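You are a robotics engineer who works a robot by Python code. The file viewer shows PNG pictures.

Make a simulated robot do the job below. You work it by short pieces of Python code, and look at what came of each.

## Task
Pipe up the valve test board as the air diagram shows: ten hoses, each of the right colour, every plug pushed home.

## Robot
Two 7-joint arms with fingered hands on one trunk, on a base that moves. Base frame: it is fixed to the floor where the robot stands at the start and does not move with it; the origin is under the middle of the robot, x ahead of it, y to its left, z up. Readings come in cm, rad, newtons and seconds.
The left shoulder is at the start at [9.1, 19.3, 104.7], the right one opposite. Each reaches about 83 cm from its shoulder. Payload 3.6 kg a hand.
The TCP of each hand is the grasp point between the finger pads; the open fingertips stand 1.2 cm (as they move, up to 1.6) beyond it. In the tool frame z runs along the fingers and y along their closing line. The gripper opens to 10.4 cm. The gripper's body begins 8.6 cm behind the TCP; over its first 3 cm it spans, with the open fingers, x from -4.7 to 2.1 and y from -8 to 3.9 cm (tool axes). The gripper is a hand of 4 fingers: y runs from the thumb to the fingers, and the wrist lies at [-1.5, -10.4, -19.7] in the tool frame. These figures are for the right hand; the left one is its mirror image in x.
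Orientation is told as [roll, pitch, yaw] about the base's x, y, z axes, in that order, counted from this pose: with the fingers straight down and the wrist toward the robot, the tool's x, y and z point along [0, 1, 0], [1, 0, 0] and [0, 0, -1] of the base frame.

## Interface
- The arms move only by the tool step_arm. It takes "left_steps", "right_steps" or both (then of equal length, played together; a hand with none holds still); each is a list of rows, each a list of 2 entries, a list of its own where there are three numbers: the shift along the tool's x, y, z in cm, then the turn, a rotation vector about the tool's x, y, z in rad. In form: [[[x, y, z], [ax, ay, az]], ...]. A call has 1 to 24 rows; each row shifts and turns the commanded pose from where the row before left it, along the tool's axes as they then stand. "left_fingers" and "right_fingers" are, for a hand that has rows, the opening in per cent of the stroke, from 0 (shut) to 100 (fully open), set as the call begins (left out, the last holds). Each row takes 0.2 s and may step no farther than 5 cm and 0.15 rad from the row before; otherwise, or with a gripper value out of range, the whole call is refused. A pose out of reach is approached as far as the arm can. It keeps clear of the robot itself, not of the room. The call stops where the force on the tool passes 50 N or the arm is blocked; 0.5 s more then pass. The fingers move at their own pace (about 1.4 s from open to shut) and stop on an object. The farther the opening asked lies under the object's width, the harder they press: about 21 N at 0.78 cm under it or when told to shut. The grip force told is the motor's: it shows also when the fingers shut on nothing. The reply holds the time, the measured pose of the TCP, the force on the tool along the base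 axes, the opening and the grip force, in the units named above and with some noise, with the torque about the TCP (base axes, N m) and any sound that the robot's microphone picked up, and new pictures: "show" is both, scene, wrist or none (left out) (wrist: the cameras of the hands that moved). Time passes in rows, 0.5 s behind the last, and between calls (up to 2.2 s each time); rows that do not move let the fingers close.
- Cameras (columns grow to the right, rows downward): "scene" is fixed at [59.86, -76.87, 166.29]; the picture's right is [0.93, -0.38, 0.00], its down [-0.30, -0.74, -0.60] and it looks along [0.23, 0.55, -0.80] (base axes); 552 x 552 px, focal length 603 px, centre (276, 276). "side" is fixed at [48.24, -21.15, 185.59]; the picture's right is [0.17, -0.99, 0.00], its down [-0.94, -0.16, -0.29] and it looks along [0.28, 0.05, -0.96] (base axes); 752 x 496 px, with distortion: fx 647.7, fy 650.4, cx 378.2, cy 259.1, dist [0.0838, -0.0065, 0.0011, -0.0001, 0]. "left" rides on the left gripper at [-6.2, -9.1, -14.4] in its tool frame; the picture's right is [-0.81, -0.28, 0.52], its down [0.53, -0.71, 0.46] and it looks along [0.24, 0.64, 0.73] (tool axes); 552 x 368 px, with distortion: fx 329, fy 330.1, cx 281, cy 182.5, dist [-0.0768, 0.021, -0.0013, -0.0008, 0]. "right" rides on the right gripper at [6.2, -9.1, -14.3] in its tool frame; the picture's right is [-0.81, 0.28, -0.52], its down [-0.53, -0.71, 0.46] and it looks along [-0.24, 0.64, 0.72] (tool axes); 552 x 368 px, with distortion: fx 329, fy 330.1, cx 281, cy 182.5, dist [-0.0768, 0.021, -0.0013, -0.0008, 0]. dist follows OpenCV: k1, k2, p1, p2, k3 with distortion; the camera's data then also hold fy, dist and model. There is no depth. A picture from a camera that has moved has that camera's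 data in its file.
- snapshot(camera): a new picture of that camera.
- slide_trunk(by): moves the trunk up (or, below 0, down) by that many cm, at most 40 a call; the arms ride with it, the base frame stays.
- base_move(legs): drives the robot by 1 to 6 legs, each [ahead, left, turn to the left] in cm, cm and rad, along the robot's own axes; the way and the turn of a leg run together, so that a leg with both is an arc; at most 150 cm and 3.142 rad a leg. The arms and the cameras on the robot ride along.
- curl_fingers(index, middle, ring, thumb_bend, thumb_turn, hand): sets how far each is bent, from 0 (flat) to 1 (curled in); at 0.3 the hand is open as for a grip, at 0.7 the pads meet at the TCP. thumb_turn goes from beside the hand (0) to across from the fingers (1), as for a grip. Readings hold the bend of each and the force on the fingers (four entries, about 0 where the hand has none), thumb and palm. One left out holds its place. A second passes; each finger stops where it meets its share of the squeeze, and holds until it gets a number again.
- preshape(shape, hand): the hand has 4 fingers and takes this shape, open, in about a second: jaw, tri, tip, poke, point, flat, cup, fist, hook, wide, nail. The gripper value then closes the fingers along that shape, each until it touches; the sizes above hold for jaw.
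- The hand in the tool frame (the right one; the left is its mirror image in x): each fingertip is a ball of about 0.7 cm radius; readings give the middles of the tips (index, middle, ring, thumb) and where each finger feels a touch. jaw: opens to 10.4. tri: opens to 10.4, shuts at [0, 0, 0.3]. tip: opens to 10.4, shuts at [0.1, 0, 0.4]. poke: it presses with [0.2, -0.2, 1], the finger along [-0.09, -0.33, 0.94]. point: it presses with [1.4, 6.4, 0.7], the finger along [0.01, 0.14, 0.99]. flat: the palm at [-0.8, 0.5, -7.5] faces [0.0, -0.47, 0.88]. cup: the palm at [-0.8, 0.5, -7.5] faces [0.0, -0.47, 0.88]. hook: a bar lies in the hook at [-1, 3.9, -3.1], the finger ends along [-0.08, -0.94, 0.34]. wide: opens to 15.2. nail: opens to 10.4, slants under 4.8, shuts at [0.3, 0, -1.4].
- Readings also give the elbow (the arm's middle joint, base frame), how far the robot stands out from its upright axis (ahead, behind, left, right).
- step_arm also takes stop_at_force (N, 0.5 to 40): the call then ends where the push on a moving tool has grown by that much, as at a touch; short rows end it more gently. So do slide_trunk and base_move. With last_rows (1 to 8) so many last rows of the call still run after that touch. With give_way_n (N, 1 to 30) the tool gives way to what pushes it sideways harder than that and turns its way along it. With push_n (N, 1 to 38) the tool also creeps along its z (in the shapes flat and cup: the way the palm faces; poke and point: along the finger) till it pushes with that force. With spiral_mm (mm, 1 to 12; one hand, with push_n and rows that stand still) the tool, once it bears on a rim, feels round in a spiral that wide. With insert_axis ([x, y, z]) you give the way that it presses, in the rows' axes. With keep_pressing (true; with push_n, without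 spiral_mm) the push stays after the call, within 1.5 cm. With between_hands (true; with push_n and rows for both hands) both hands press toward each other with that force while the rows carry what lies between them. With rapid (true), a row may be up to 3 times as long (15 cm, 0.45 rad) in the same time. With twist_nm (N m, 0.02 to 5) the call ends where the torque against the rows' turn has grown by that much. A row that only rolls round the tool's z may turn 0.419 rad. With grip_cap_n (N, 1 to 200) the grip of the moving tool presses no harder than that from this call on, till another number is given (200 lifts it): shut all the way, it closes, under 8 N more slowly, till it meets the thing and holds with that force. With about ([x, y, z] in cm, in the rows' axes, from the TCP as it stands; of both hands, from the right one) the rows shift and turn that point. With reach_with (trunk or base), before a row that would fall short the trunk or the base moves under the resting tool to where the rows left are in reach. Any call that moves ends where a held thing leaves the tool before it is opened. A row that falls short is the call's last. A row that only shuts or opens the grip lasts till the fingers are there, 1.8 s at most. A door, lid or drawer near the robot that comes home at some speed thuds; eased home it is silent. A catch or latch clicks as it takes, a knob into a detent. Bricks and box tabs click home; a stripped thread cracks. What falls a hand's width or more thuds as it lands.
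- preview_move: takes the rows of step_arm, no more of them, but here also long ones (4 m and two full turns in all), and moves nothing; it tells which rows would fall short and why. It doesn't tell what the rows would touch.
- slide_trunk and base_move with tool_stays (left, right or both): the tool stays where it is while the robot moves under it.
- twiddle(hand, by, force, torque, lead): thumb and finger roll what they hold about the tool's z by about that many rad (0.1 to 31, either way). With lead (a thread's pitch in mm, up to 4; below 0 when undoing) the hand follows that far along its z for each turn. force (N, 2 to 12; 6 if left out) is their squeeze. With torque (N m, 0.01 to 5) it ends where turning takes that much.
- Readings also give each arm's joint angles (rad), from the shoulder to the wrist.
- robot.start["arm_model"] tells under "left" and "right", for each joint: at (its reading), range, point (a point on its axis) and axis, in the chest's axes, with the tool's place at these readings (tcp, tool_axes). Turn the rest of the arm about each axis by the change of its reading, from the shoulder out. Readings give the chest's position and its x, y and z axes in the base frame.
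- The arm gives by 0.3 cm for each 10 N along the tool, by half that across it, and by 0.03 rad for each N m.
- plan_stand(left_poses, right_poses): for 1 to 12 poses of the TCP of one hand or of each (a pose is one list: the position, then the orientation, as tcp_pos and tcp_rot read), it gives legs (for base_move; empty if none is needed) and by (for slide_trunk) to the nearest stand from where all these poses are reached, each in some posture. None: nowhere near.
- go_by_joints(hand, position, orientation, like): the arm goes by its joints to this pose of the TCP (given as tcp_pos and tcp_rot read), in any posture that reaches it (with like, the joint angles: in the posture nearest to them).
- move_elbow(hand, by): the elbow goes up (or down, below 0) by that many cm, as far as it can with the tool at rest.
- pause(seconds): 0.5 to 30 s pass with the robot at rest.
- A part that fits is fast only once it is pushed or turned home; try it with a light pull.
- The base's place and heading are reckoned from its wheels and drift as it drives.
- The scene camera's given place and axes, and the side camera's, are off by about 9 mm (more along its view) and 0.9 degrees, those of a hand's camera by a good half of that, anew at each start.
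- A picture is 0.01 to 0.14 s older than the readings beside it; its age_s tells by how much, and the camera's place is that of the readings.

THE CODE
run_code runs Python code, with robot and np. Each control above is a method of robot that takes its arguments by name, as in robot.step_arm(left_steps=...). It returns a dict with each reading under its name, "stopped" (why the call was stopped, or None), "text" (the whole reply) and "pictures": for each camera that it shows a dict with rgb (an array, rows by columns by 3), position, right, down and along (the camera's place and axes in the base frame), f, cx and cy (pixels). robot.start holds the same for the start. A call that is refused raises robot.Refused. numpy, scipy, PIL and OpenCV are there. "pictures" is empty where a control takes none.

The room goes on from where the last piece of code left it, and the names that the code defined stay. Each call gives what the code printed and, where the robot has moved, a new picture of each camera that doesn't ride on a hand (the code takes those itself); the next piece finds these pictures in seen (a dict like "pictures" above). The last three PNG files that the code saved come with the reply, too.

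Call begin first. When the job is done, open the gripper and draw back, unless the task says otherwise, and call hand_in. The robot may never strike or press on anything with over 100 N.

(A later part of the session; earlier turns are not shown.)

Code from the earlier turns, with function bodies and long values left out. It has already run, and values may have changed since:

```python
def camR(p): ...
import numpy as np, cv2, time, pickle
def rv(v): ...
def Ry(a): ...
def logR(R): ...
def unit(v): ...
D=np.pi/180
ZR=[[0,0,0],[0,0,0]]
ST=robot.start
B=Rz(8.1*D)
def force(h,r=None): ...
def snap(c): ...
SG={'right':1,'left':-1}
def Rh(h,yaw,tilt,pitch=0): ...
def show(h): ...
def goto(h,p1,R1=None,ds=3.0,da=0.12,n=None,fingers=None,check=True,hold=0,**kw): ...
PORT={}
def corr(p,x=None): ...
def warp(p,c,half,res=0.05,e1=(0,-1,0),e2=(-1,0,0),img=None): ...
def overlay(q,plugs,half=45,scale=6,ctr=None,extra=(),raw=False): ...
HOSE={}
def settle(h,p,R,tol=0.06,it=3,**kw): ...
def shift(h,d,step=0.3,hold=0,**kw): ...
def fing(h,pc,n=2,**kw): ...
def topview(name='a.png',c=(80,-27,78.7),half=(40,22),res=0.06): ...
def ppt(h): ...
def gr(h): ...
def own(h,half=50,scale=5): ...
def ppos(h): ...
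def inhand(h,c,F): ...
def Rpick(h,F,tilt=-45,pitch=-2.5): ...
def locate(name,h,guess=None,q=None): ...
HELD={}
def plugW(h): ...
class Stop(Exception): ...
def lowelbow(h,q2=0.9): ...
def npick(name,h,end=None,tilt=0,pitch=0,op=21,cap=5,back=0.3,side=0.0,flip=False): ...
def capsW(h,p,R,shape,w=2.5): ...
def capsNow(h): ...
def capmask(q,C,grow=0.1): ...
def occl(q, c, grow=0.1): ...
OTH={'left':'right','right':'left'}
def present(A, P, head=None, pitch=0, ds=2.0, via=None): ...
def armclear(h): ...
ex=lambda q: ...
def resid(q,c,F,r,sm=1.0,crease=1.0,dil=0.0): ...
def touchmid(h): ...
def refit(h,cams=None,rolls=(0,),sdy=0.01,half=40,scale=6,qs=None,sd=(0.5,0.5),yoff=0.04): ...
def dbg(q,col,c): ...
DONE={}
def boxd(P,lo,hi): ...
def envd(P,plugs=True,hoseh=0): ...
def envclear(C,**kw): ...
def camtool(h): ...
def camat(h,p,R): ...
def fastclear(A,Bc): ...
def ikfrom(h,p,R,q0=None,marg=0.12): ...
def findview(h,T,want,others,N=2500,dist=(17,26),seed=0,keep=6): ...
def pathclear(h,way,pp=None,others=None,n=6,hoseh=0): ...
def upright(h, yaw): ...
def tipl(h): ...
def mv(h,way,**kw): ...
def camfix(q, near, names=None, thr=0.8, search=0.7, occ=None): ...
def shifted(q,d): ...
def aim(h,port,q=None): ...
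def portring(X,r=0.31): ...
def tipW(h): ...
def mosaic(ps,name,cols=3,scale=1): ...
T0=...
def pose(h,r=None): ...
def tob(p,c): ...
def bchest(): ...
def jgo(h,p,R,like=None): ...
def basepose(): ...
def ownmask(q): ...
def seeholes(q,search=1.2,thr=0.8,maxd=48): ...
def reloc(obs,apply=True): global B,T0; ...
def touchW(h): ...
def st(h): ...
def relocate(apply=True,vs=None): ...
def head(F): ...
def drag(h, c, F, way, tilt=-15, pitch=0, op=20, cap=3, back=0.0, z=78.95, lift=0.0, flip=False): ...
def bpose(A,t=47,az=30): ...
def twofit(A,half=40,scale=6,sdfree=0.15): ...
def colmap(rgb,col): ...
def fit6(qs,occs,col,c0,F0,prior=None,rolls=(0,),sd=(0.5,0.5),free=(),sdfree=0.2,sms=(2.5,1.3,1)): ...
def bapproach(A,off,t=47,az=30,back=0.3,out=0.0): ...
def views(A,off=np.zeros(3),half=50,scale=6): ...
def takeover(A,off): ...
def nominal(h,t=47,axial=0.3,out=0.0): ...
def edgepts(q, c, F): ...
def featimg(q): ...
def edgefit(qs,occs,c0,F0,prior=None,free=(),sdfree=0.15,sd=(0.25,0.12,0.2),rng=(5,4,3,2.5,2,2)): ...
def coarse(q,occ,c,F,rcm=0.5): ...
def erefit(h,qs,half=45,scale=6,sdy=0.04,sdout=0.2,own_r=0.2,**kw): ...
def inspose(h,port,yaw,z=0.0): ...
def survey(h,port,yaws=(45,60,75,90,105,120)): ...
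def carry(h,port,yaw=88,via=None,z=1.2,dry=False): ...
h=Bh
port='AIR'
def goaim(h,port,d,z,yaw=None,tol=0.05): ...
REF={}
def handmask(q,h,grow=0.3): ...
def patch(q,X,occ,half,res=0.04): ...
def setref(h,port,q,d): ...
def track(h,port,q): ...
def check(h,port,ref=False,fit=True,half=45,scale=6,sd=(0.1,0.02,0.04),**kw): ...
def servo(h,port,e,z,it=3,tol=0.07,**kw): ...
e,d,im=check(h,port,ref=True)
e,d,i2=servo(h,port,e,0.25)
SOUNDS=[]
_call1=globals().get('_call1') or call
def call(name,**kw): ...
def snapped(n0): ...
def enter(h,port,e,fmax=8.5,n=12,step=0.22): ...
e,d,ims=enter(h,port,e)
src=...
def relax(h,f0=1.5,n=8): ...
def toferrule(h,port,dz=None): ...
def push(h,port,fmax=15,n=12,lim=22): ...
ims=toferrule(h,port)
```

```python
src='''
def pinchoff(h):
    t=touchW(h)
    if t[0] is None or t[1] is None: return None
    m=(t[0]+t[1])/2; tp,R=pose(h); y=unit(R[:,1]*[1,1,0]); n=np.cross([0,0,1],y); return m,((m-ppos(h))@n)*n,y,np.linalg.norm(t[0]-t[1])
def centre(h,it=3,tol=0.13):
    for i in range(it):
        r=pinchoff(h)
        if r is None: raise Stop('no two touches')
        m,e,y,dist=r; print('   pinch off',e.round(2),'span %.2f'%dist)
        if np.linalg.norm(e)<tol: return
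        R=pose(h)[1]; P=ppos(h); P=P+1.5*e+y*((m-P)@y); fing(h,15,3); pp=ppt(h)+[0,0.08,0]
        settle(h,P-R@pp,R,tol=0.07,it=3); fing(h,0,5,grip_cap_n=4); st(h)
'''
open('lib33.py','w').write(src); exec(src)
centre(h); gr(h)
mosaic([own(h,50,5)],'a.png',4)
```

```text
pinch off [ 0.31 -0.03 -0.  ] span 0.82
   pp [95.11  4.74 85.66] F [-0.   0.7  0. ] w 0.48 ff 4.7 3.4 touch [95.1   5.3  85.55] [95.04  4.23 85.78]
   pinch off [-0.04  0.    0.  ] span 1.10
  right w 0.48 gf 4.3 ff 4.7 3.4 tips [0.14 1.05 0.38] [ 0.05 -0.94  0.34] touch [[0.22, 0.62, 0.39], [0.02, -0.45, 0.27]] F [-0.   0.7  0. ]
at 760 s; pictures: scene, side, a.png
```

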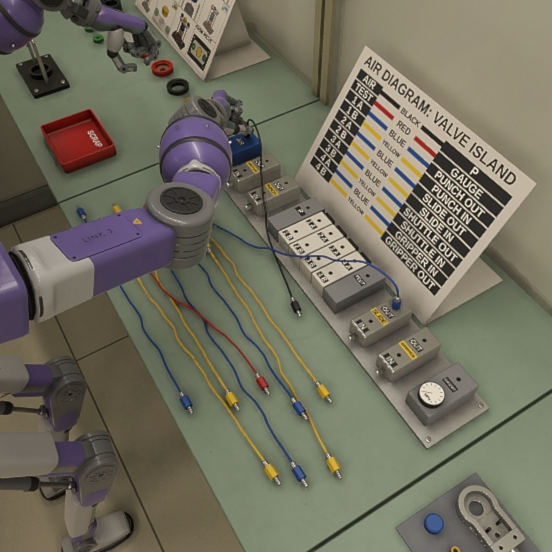

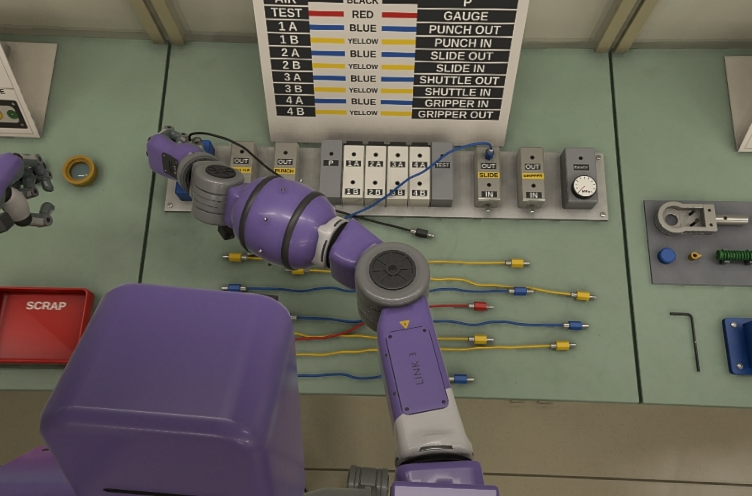

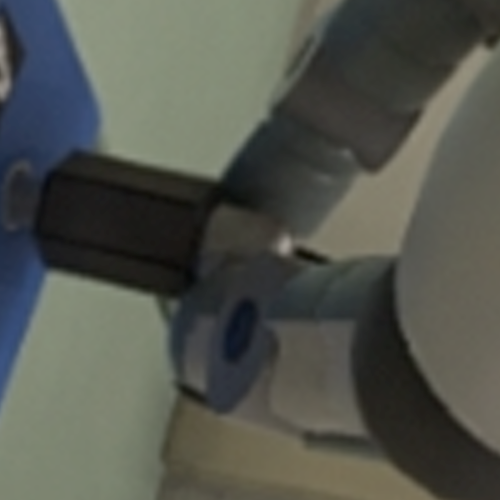

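```python
src='''
def push(h,port,fmax=15,n=12,lim=22,lat=(0,0,0)):
    n0=len(SOUNDS); fing(h,0,2,grip_cap_n=9); lat=np.array(lat,float)
    for i in range(n):
        shift(h,lat+[0,0,-0.27],0.07,hold=2); st(h); f=force(h); lat=np.array([f[0],f[1],0])*0.03
        if (snapped(n0) and f[2]>fmax-2) or f[2]>lim or ST[h+'_grip_width']>0.68: break
    return snapped(n0)
def pulltest(h,f=-3.5):
    relax(h); z0=ppos(h)[2]
    for i in range(5):
        shift(h,[0,0,0.2],0.07,hold=2)
        if force(h)[2]<f: break
    print('   pull',force(h).round(1),'rise %.2f'%(ppos(h)[2]-z0)); shift(h,[0,0,-0.25],0.12,hold=1)
'''
open('lib34.py','w').write(src); exec(src)
ok=push(h,port,lat=(-0.08,0.12,0)); print(ok)
mosaic([own(h,50,5)],'a.png',4)
```

```text
pp [95.03  4.88 85.67] F [0.4 0.1 3.7] w 0.49 ff 9.1 8.4 touch [95.15  5.38 85.59] [95.09  4.53 85.65]
   pp [95.09  4.92 85.5 ] F [0.3 0.6 7.8] w 0.49 ff 9.4 8.6 touch [95.09  5.49 85.38] [95.04  4.51 85.58]
   pp [95.17  5.09 85.56] F [ 0.1  0.2 10. ] w 0.44 ff 10.5 9.3 touch [95.28  5.66 85.43] [95.18  4.66 85.57]
  [ heard: snap ]
   pp [95.03  4.94 85.09] F [-0.4 -0.2  9.6] w 0.44 ff 9.7 9.4 touch [95.07  5.37 84.97] [94.88  4.48 85.12]
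   pp [95.1   4.91 84.96] F [ 0.2 -1.6 11.3] w 0.45 ff 9.8 10.8 touch [95.11  5.42 84.83] [95.07  4.38 84.98]
   pp [95.12  4.94 84.94] F [ 0.3 -1.5 15.3] w 0.39 ff 11.1 11.1 touch [95.22  5.37 84.76] [95.01  4.35 84.89]
True
at 769 s; pictures: scene, side, a.png
```

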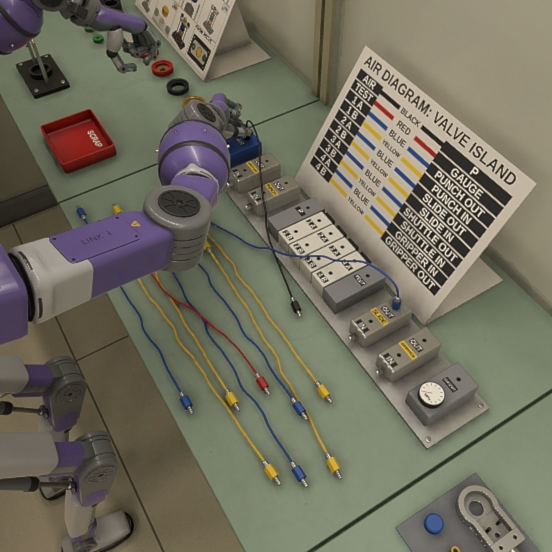

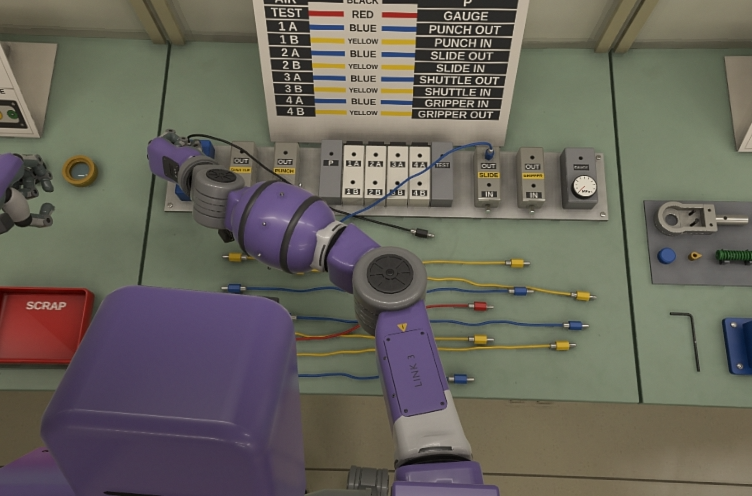

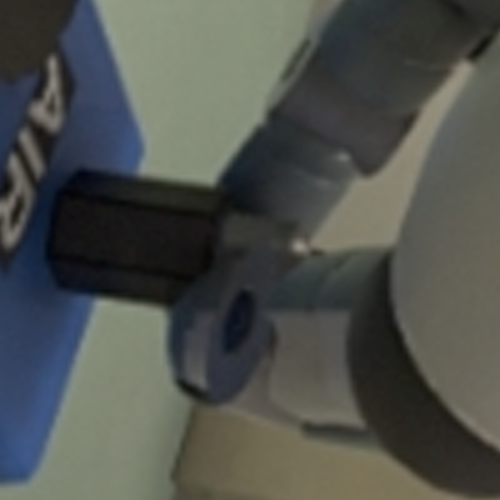

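```python
src='''
def release(h,port,op=24):
    pulltest(h); fing(h,op,3); DONE[port]=HELD.pop(h)['name']; R=pose(h)[1]; b=-unit(R[:,2]*[1,1,0])
    shift(h,b*2.6+[0,0,2.0],0.6,hold=1,stop_at_force=5); q=corr(snap(h)); X=PORT[port]
    im=overlay(q,[],40,6,ctr=X+[0,0,1],raw=True)
    shift(h,b*4+[0,0,5],1.3,stop_at_force=6); show(h); return im
def home(h,dv=21,z=97,dry=False,mid=None):
    vb=basepose()[0][1]; P=np.array([80,vb-SG[h]*dv,z]); P0=ppos(h); R0_=pose(h)[1]; R=Rh(h,0,15,0)
    W=[((P0+P)/2+[-2,0,3] if mid is None else np.array(mid,float),R0_@rv(logR(R0_.T@R)*0.55)),(P,R)]
    mv(h,W,ds=3,da=0.12,dry=dry)
    if not dry: lowelbow(h); show(h)
'''
open('lib35.py','w').write(src); exec(src)
im=release(h,port); home(h,dv=36,dry=True)
home(h,dv=36)
q=topview('b.png',c=(82,-27,78.7),half=(42,22),res=0.05); mosaic([im],'a.png')
```

```text
pull [ 1.7  0.4 -3.4] rise 0.88
right pos [88.38  5.16 93.42] tilt,pitch,yaw [-50.1  -0.5  85.1] F [-0.5  0.6 -0.3] w 2.66 gf 0.1 q [ 1.89  0.   -1.54  1.46  0.51 -0.89 -0.04]
every row is in reach
  ! right q2 1.46
right pos [ 79.8  -51.54  97.4 ] tilt,pitch,yaw [15.   0.  -0.1] F [-0.4  0.7  0.5] w 2.66 gf 0.0 q [ 0.95  1.1  -0.01  1.87  1.26 -1.41  0.39]
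at 792 s; pictures: scene, side, b.png, a.png
```

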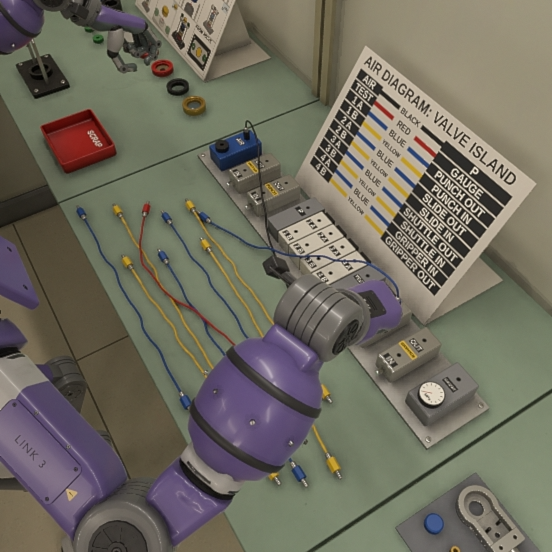

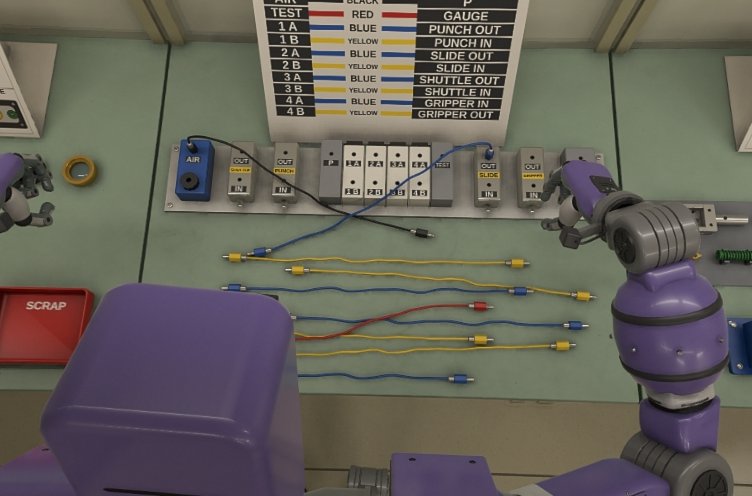

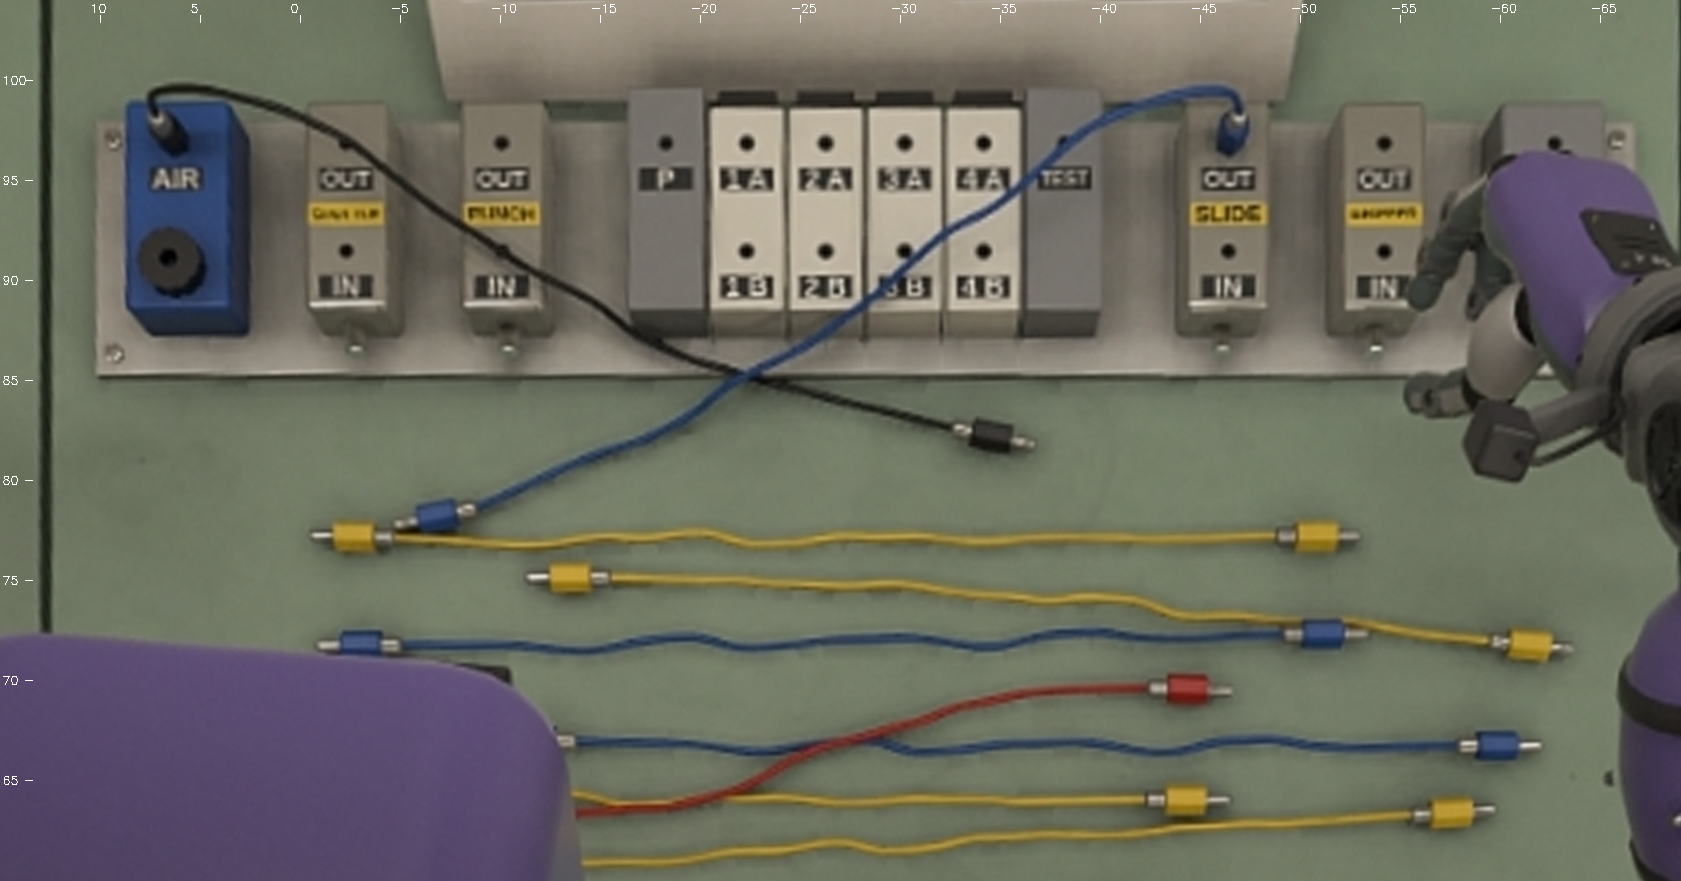

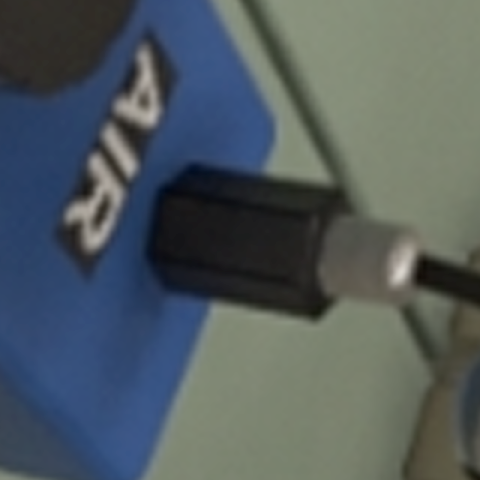

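```python
goto('left',[82,6,94],Rh('left',0,15,0))
MOUNT={}
L={'left':[],'right':[]}
for i in range(5):
    r=call('step_arm',left_steps=[ZR],right_steps=[ZR],show='wrist')
    for x in L:
        p=tob(r['pictures'][x],x); tp,tR=pose(x); L[x].append(np.r_[tR.T@(p['position']-tp),(tR.T@camR(p).T).ravel()])
for x in L:
    M=np.array(L[x]); print(x,M.mean(0)[:3].round(3),M.std(0).round(3)); U,_,Vt=np.linalg.svd(M.mean(0)[3:].reshape(3,3)); MOUNT[x]=(M.mean(0)[:3],U@Vt)
r=robot.snapshot(camera='left'); print(r.keys()); print(r['text'][:300])
for i in range(4):
    p=snap('left'); print((p['position']-pose('left')[0]).round(2),pose('left')[0].round(2))
```

```text
left [ -6.093  -9.263 -14.306] [0.001 0.008 0.006 0.    0.    0.    0.    0.    0.    0.    0.    0.   ]
right [  6.298  -9.11  -14.375] [0.007 0.008 0.004 0.    0.001 0.    0.001 0.    0.    0.    0.    0.   ]
dict_keys(['stopped', 'text', 'taken', 'pictures'])
taken
[-9.27 -2.26 15.38] [82.14  6.02 94.01]
[-9.27 -2.26 15.38] [82.14  6.02 94.01]
[-9.27 -2.26 15.38] [82.14  6.02 94.01]
[-9.27 -2.26 15.38] [82.14  6.02 94.01]
at 795 s; pictures: scene, side
```

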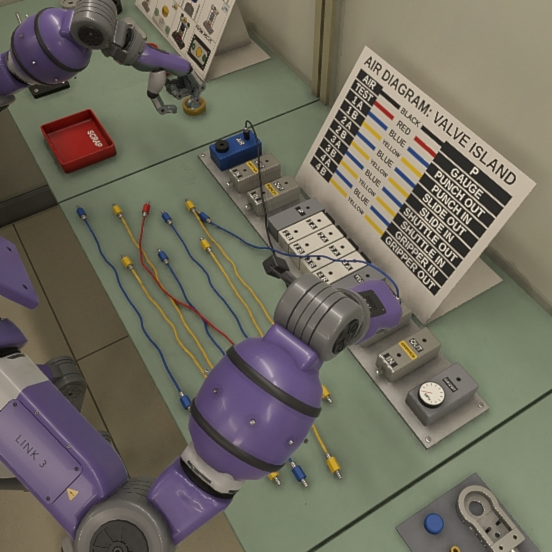

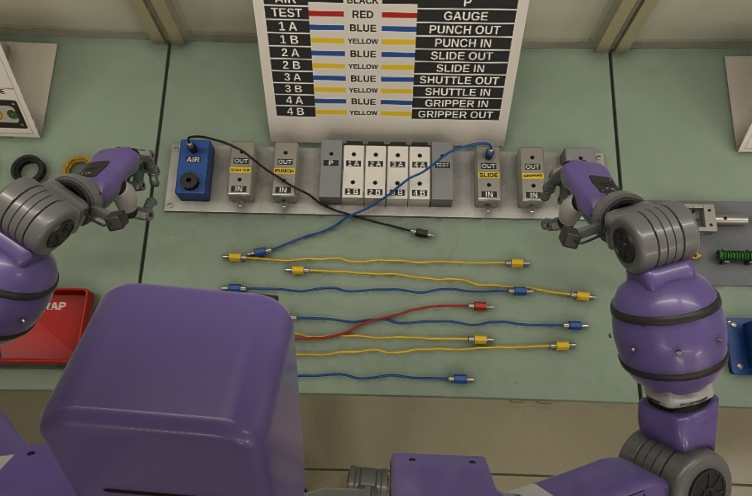

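```python
x='left'
for i in range(7):
    r=shift(x,[0.1*(-1)**i,0,-0.22],0.075,hold=2,show='wrist')
    p=tob(r['pictures'][x],x); tp,tR=pose(x); p2=snap(x)
    print(tp.round(2),(tR.T@(p['position']-tp)).round(2),(tR.T@(p2['position']-tp)).round(2),p['position'].round(2),np.round(logR(tR.T@camR(p).T@MOUNT[x][1].T)/D,2))
```

```text
[82.11  6.16 93.73] [ -6.23  -9.03 -14.35] [ -6.23  -9.03 -14.35] [ 73.07   3.78 109.19] [-0.01 -0.04 -0.11]
[82.08  5.94 93.56] [ -6.13  -9.11 -14.37] [ -6.13  -9.11 -14.37] [ 72.96   3.66 109.01] [-0.05  0.04 -0.06]
[82.04  6.02 93.42] [ -6.26  -9.11 -14.4 ] [ -6.26  -9.11 -14.4 ] [ 72.93   3.62 108.93] [0.01 0.19 0.02]
[82.08  6.08 93.23] [ -6.2   -9.02 -14.39] [ -6.2   -9.02 -14.39] [ 73.05   3.73 108.72] [-0.03 -0.03 -0.04]
[82.27  5.98 93.14] [ -6.12  -9.24 -14.16] [ -6.12  -9.24 -14.16] [ 73.02   3.66 108.39] [-0.13  0.09 -0.04]
[82.08  6.06 92.73] [ -6.35  -9.12 -14.45] [ -6.35  -9.12 -14.45] [ 72.96   3.59 108.31] [-0.01  0.09 -0.17]
[82.09  5.99 92.62] [ -6.27  -9.02 -14.31] [ -6.27  -9.02 -14.31] [ 73.06   3.55 108.05] [ 0.    0.08 -0.02]
at 804 s; pictures: scene, side
```

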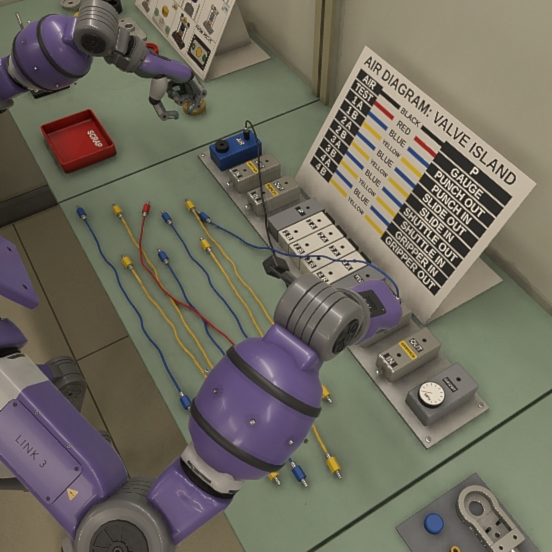

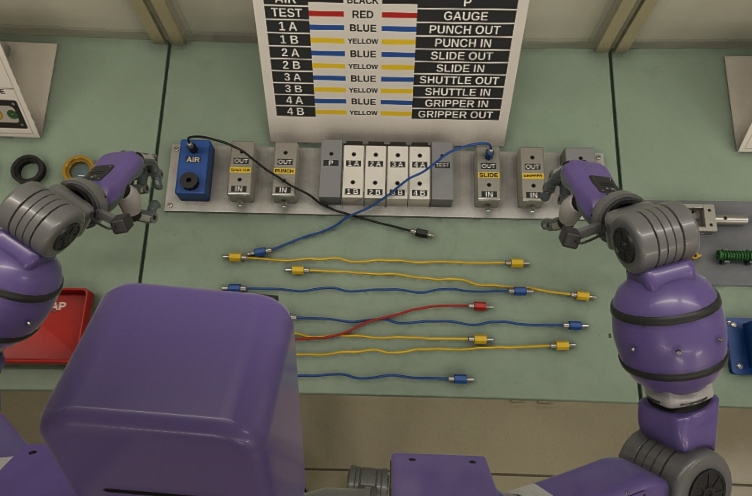

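```python
src='''
MP={'left':np.array([-6.2,-9.11,-14.36]),'right':np.array([6.2,-9.11,-14.34])}
MACC=globals().get('MACC') or {x:[np.zeros(3)] for x in MP}
def snap(c):
    r=call('snapshot',camera=c); p=tob(r['pictures'][c],c)
    if c in MP:
        tp,tR=pose(c)
        if not ST.get('fused'+c):
            MACC[c].append(logR(tR.T@camR(p).T@MOUNT[c][1].T))
            t2=p['position']-tR@MP[c]; tp=(tp+t2)/2 if np.linalg.norm(tp-t2)<0.6 else t2
            ST[c+'_tcp_pos']=(B@tp+T0).tolist(); ST['fused'+c]=True
        M=rv(np.median(MACC[c],0))@MOUNT[c][1]
        p['position']=tp+tR@MP[c]; p['right'],p['down'],p['along']=(tR@M).T
    p['poses']={h:pose(h) for h in('left','right')}
    return p
'''
open('lib36.py','w').write(src); exec(src)
q=corr(snap('side')); c,F=locate('b1','left',(78.2,-6.9,104),q=q)
ims=[overlay(q,[(c,F)],30,8)]
ims+=drag('left',c,F,[(80.4,-8.5,97)],pitch=2,op=15,lift=0.35,tilt=-15,back=0.2)
goto('left',[84,5,90],Rh('left',0,10,0))
q=corr(snap('side')); c,F=locate('b1','left',(80.4,-8.5,97),q=q); ims+=[overlay(q,[(c,F)],40,6)]
mosaic(ims,'a.png',3)
```

```text
b1 left [78.29 -6.87 78.64] heading 103.8 e 0.15
   clearance (0.53, 'i0', 0)
  goto left off by 0.32 cm 0.006 rad
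   tips z [78.9  79.14]
  left w 0.57 gf 3.1 ff 2.5 3.0 tips [-0.07  0.8   0.39] [-0.03 -1.42  0.28] touch [[-0.04, 0.44, 0.61], [-0.05, -0.85, 0.55]] F [ 0.2 -0.2  0.9]
  left w 0.53 gf 2.6 ff 2.8 4.5 tips [-0.2   0.51  0.26] [ 0.12 -1.24  0.27] touch [[-0.23, 0.25, 0.54], [0.0, -0.7, 0.5]] F [-1.2  0.3  5.8]
   b1 left [80.2  -8.54 78.64] heading 93.3 e 0.15
at 824 s; pictures: scene, side, a.png
```

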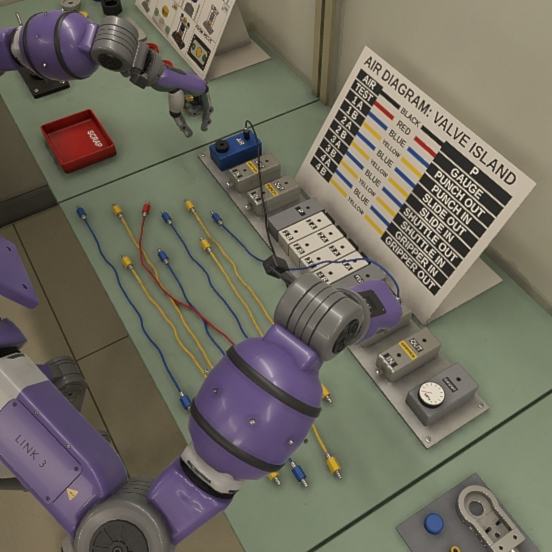

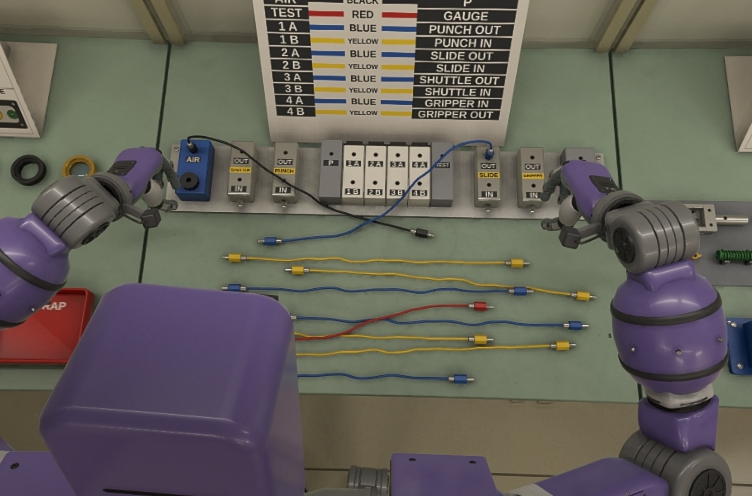

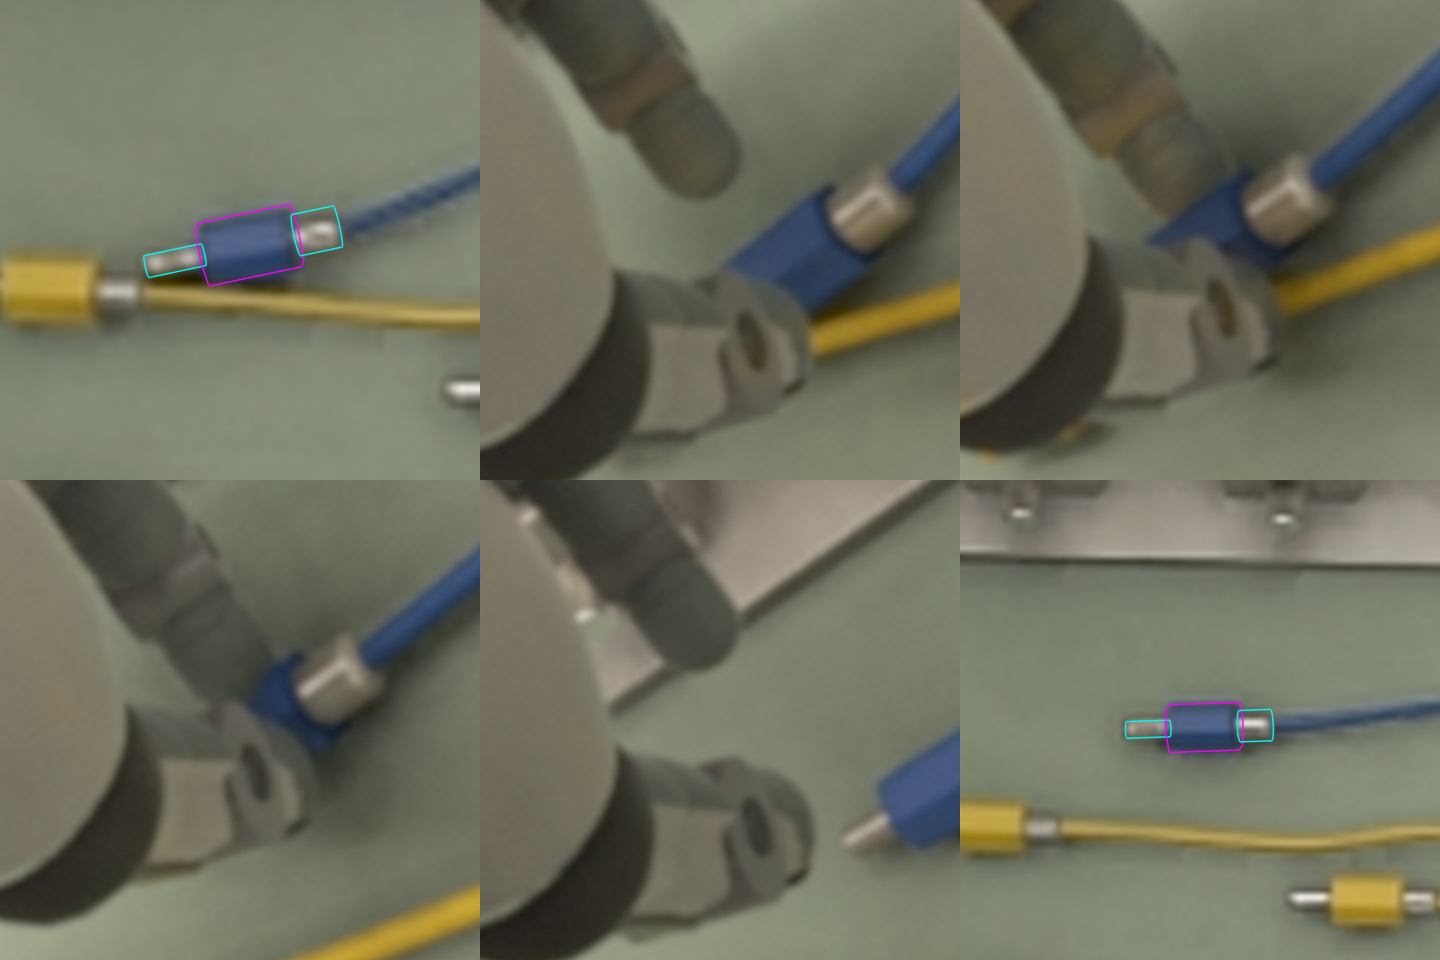

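```python
src='''
def stempick(name,A,end=None,op=15,**kw):
    c,F=HOSE[name][end or A]; R=Rpick(A,F,kw.get('tilt',0),0); P=c+1.85*F[:,2]; pp=np.array([0.25*SG[A],0,-1.45])
    C=[x for x in capsW(A,P+[0,0,0.2]-R@pp,R,'nail',3.0) if x[0] not in('i0','t0','i1','t1')]+[x for x in capsW(A,P+[0,0,1]-R@pp,R,'nail',3.0) if x[0] in('i1','t1')]; print('   pick clearance',envclear(C))
    q0=npick(name,A,end=end,back=-1.85,op=op,**kw); fing(A,0,3,grip_cap_n=8); gr(A)
    t=ST.get(A+'_touch'); tt=np.array(ST[A+'_fingertips'])
    if not(t and t[0] and t[3]): raise Stop('no stem')
    return overlay(q0,[(c,F)],50,5)
def efit2(A,half=42,scale=6,sdfree=0.25):
    Bh=OTH[A]; qs=[corr(snap(x)) for x in(A,Bh)]; c0,F0=plugW(A); tp,tR=pose(A); y=tR[:,1]
    P=tp+tR@touchmid(A); P=P+y*((ppos(A)+0.06*y-P)@y)*0.5
    def prior(c,F):
        e=c+((P-c)@F[:,2])*F[:,2]-P; return [e@y/0.04,e@unit(np.cross(y,F[:,2]))/0.15]
    occ=[occl(q,c0,0.08) for q in qs]; c0=c0+coarse(qs[0],occ[0],c0,F0,0.2); q2=[qs[0],shifted(qs[1],-coarse(qs[1],occ[1],c0,F0,0.6))]
    c,F,e,m=edgefit(q2,[occl(q,c0,0.08) for q in q2],c0,F0,prior=prior,free=[1],sdfree=sdfree)
    HELD[A]['cl']=tR.T@(c-tp); HELD[A]['Fl']=tR.T@F; off=qs[1]['position']-edgefit.cams[1]['position']
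    print('   efit',A,inhand(A,c,F),'e %.2f n %d'%(e,m),'pitch %.1f head %.1f'%(np.arcsin(F[2,2])/D,head(F)),'B offset',off.round(2))
    return off,[overlay(q,[(c,F)],half,scale) for q in edgefit.cams]
def droop(A,ang=10):
    # the plug pivots down about the pinch once it is lifted
    H=HELD[A]; P=H['cl']+1.7*H['Fl'][:,2]; Rr=Ry(-SG[A]*ang*D)
    if (Rr@H['Fl'][:,2])[2]>H['Fl'][2,2]: Rr=Rr.T
    H['Fl']=Rr@H['Fl']; H['cl']=P-1.55*H['Fl'][:,2]
def offer(A,u=77.5,v=None,z=85.3,pitch=4,t=47,hd=None):
    Bh=OTH[A]; c,F=plugW(A); v=c[1] if v is None else v; hd=-90*SG[A] if hd is None else hd
    shift(A,[-0.8,0,3],0.6); droop(A); present(A,(u,v,z),head=hd,pitch=pitch,ds=1.2); gr(A)
    if ST[Bh+'_shape']!='tip': call('preshape',shape='tip',hand=Bh)
    fing(Bh,24,1,grip_cap_n=5)
    if HELD[A]['col']!='black': refit(A,sd=(0.3,0.1))
    R,c,a,n,y,azz=bpose(A,t); W=[(c-9*a-7*n+[0,0,2],R),(c-4.5*a-3.5*n,R)]; print('   B path',pathclear(Bh,W,ppt(Bh)))
    mv(Bh,W,ds=2.5,da=0.12,hold=2); print('   armclear',armclear(Bh))
    if HELD[A]['col']!='black': twofit(A)
    return efit2(A)
'''
open('lib37.py','w').write(src); exec(src)
A='left'; Bh='right'
ims=[stempick('b1',A)]
off,i2=offer(A,v=-9.5); ims+=i2
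mosaic(ims,'a.png',3)
```

```text
pick clearance (1.29, 'i1', 0)
   touch tips z [78.74 78.77] mid off [0.14 0.07 0.11] [[-0.81, 1.17, -0.7], None, None, None]
   shut tips z [78.59 78.69]
  left w 0.21 gf 5.6 ff 6.5 4.4 tips [-0.35  0.46 -1.4 ] [-0.22 -1.03 -1.5 ] touch [[-0.56, 0.31, -1.25], [-0.32, -0.54, -1.39]] F [0.3 0.3 2.6]
  left w 0.13 gf 4.9 ff 3.8 3.9 tips [-0.35  0.46 -1.4 ] [-0.22 -1.03 -1.5 ] touch [[-0.4, -0.01, -1.26], [-0.28, -0.57, -1.34]] F [-0.4  0.2  0.2]
  left w 0.06 gf 8.2 ff 6.1 5.8 tips [-0.51  0.49 -1.4 ] [-0.2  -1.01 -1.58] touch [[-0.36, 0.0, -1.29], [-0.37, -0.6, -1.28]] F [-0.3 -0.  -0.1]
  left w 0.06 gf 7.6 ff 5.8 5.6 tips [-0.51  0.49 -1.4 ] [-0.2  -1.01 -1.58] touch [[-0.42, -0.01, -1.14], [-0.33, -0.76, -1.32]] F [-0.2 -0.2 -0.4]
   fit left ang -100.2 ydev 7.1 | axial -1.83 out 0.20 y -0.22 | off-flat -24.5 e 0.0053 [0.]
   B path [7.72, ('t0', 0), 4.72]
   armclear 5.6
   fit left ang -101.4 ydev 7.2 | axial -1.74 out 0.26 y -0.18 | off-flat -24.3 e 0.0057 pitch 5.5 B offset [0.   0.02 0.03] [0.   0.24]
   efit left ang -100.8 ydev 7.0 | axial -1.72 out 0.34 y -0.15 | off-flat -25.9 e 0.27 n 126 pitch 4.9 head 83.0 B offset [ 0.03 -0.04  0.03]
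at 846 s; pictures: scene, side, a.png
```

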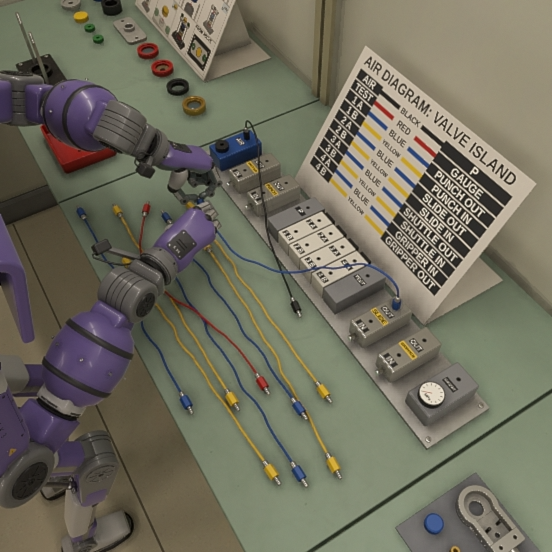

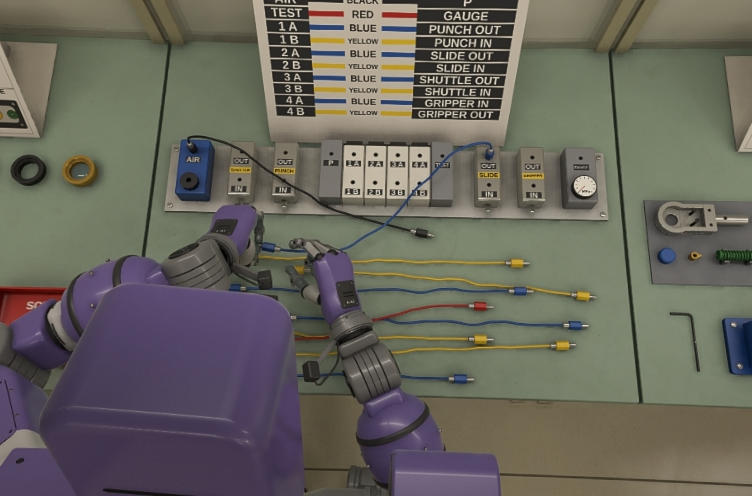

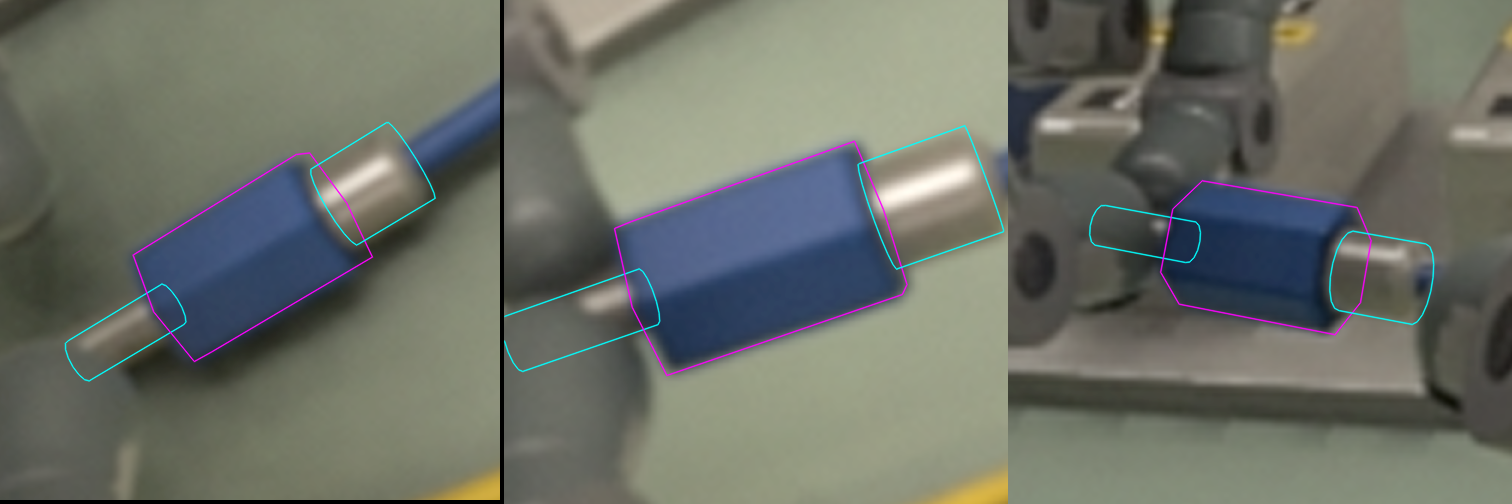

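```python
src='''
def handover(A,off,t=47,back=0.3):
    Bh=OTH[A]; bapproach(A,off,t,back=back); print('   armclear',armclear(Bh)); ims=views(A,off,45,6)
    ims+=takeover(A,off); H=HELD[Bh]; ax=float((H['cl']-ppt(Bh))@H['Fl'][:,2]); H['cl'],H['Fl']=nominal(Bh,t,back)
    qs=[corr(snap(x)) for x in(Bh,A)]; ims+=erefit(Bh,qs,own_r=0.25); return ims
def away(A,dv=12):
    p,R=pose(A); shift(A,[0,-SG[A]*3,3],1.5); vb=basepose()[0][1]; v=p[1]-SG[A]*dv
    v=max(v,vb+14) if A=='left' else min(v,vb-14)
    goto(A,[79,v,95],Rh(A,-5,15,0)); lowelbow(A)
'''
open('lib38.py','w').write(src); exec(src)
ims=handover(A,off)
mosaic(ims,'a.png',3)
```

```text
az 33 clear (0.79, 'i0', 'i0') (5.1, 't0', 0)
   armclear 2.9
  right w 0.76 gf 3.2 ff 3.9 3.8 tips [0.06 1.09 0.38] [ 0.   -1.29  0.28] touch [[0.08, 0.62, 0.43], [0.01, -0.69, 0.38]] F [-0.1 -0.1  0. ]
  left w 0.00 gf 8.1 ff 5.6 5.9 tips [-0.66  0.49 -1.45] [-0.31 -1.13 -1.55] touch [[-0.45, 0.04, -1.22], [-0.42, -0.48, -1.31]] F [-0.1  0.2 -0.1]
  right w 0.74 gf 8.7 ff 9.1 9.1 tips [0.23 0.93 0.45] [-0.03 -1.22  0.27] touch [[0.19, 0.64, 0.4], [-0.03, -0.7, 0.26]] F [-0.1  0.1 -0.1]
  right w 0.64 gf 8.9 ff 9.1 9.2 tips [0.07 0.96 0.35] [-0.03 -1.22  0.27] touch [[0.11, 0.62, 0.48], [-0.01, -0.71, 0.32]] F [ 0.4  0.5 -0.3]
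   efit right ang 44.9 ydev -1.8 | axial 0.08 out -0.18 y 0.11 | off-flat -0.5 e 0.42 n 107 [array([-0.02,  0.3 , -0.01])]
at 857 s; pictures: scene, side, a.png
```

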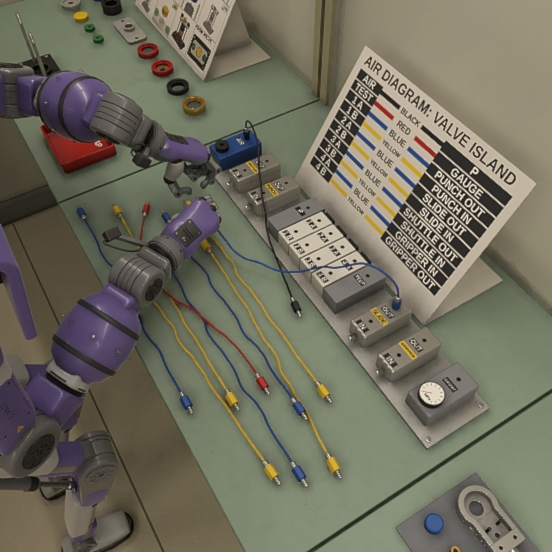

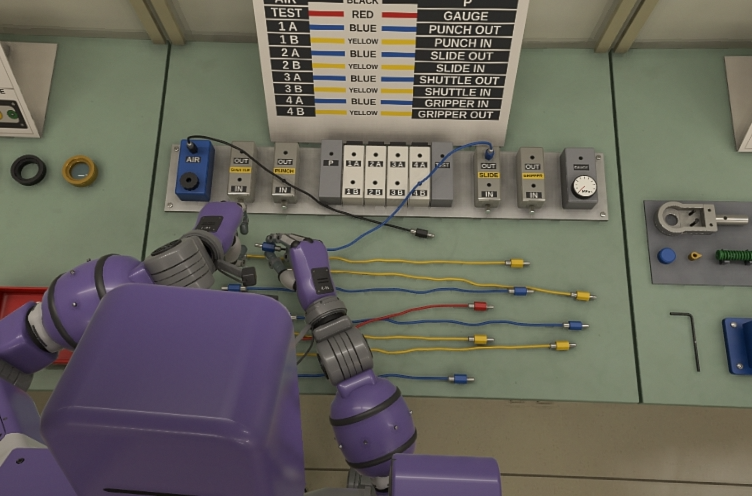

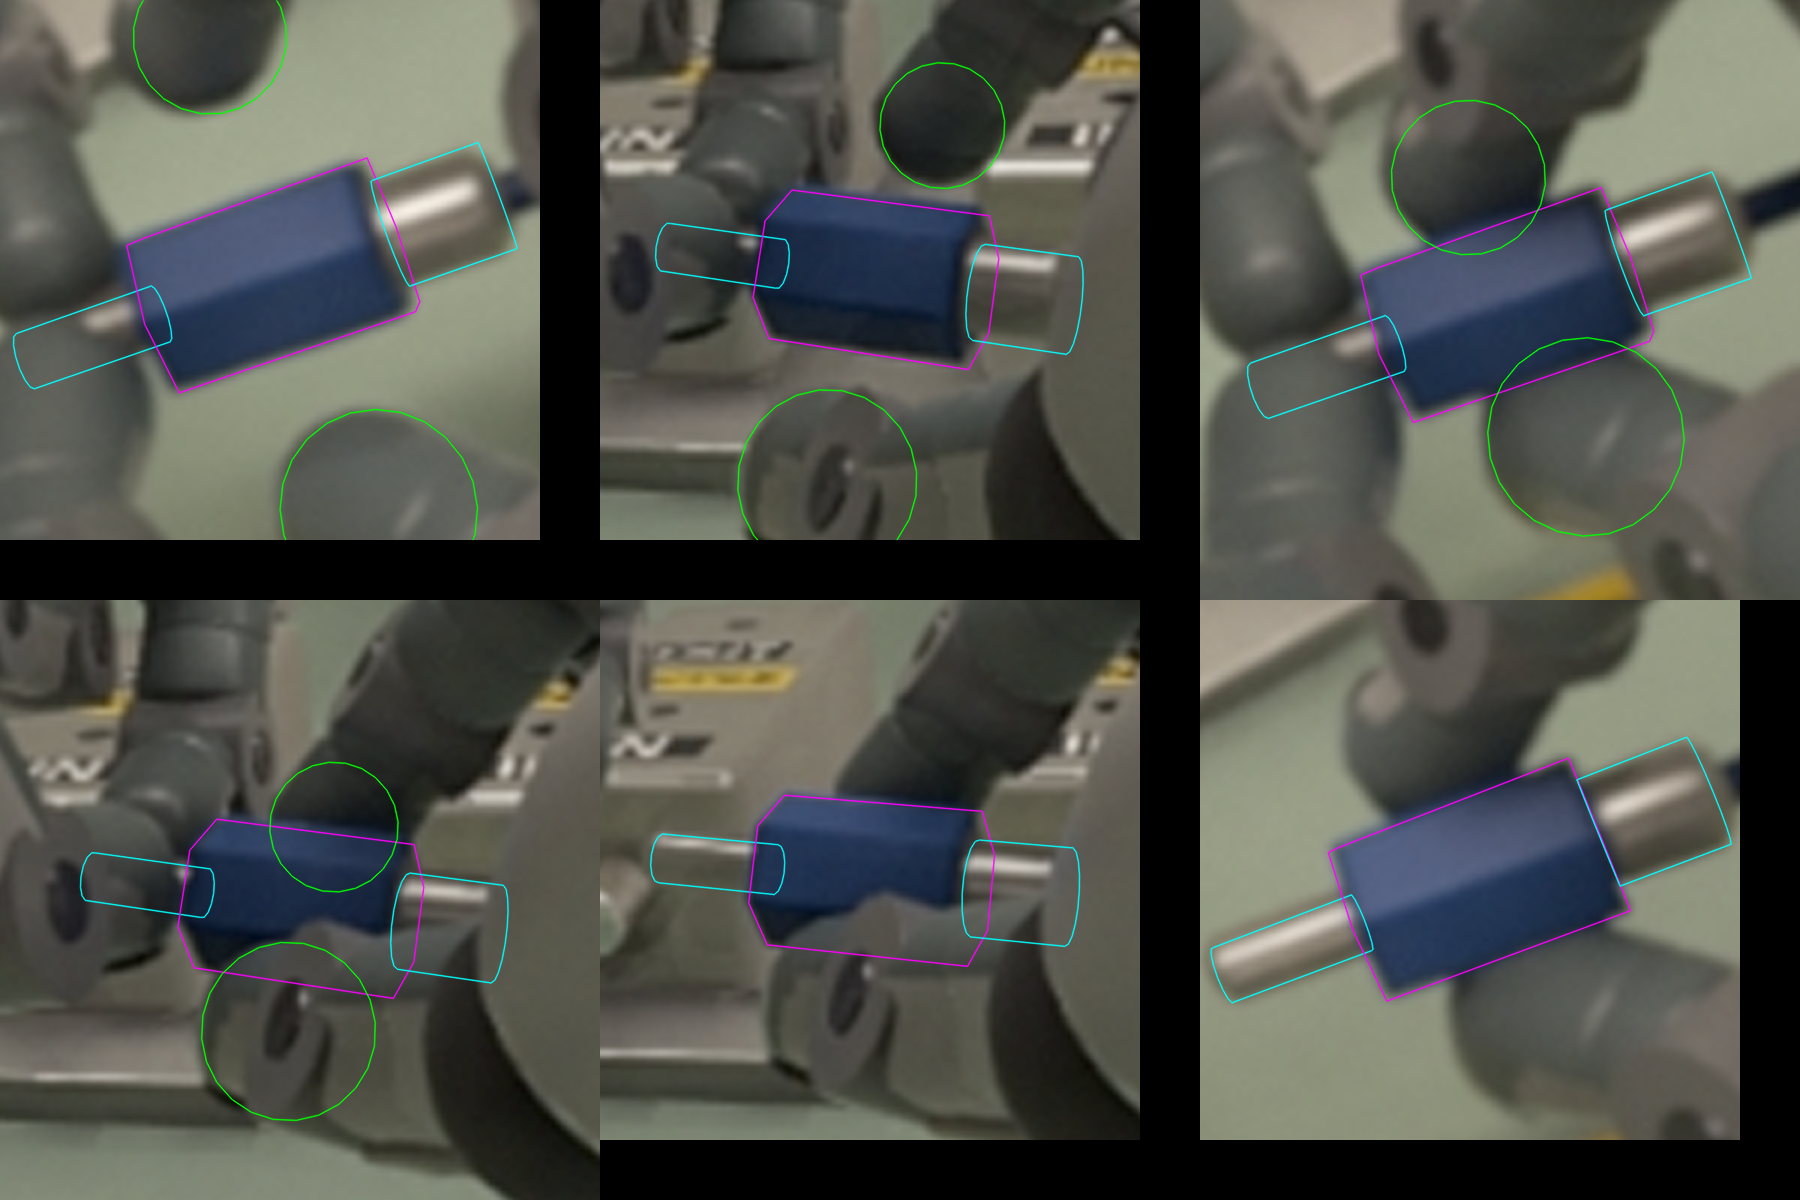

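```python
away(A); show(A)
h=Bh; port='2A'; survey(h,port,(75,90,105))
p,R=inspose(h,port,90,1.2); pp=ppt(h); P=p+R@pp; R0_=pose(h)[1]; w=logR(R0_.T@R)
W=[(np.array([83,-11,92.]),R0_@rv(w*0.3)),(np.array([92,-13,97.]),R0_@rv(w*0.7)),(np.array([98,-17,96.]),R)]
print(pathclear(h,W,pp)); mv(h,W,dry=True)
mv(h,W,ds=1.3,da=0.08,hold=2); gr(h); show(h)
```

```text
left pos [78.89  6.82 95.04] tilt,pitch,yaw [-15.2  -0.4   5.3] F [-0.6 -0.2  0. ] w 1.76 gf 0.1 q [ 1.04  0.97 -0.29  2.2   0.94 -1.5   0.91]
75 (0.65, 't0', 1) (1.65, 't1', 1) (1.65, 't1', 1) [ 1.56  0.71 -1.25  1.62  0.76 -0.61 -0.51] [ 1.68  0.73 -1.42  1.62  0.74 -0.54 -0.38]
90 (0.65, 't0', 1) (1.65, 't1', 1) (1.65, 't1', 1) [ 2.04  0.72 -1.95  1.5   1.83 -0.17 -1.3 ] [ 1.78  0.76 -1.55  1.5   1.53 -0.38 -1.22]
105 (0.65, 't0', 1) (1.65, 't1', 1) (1.65, 't1', 1) [ 2.27  0.56 -2.41  1.3   0.41  0.46  0.24] [ 1.62  0.69 -1.23  1.3   1.94 -0.71 -1.91]
[6.58, ('t0', 0), 16.82]
every row is in reach
  right w 0.64 gf 9.2 ff 9.1 9.2 tips [0.07 0.96 0.35] [-0.03 -1.22  0.27] touch [[0.08, 0.65, 0.37], [-0.02, -0.64, 0.25]] F [0.2 0.2 0.1]
right pos [ 97.74 -16.79  96.31] tilt,pitch,yaw [-44.9  -1.7  90.2] F [0.2 0.2 0.1] w 0.64 gf 9.2 q [ 1.77  0.48 -1.15  1.42  1.23 -0.79 -1.  ]
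at 866 s; pictures: scene, side
```

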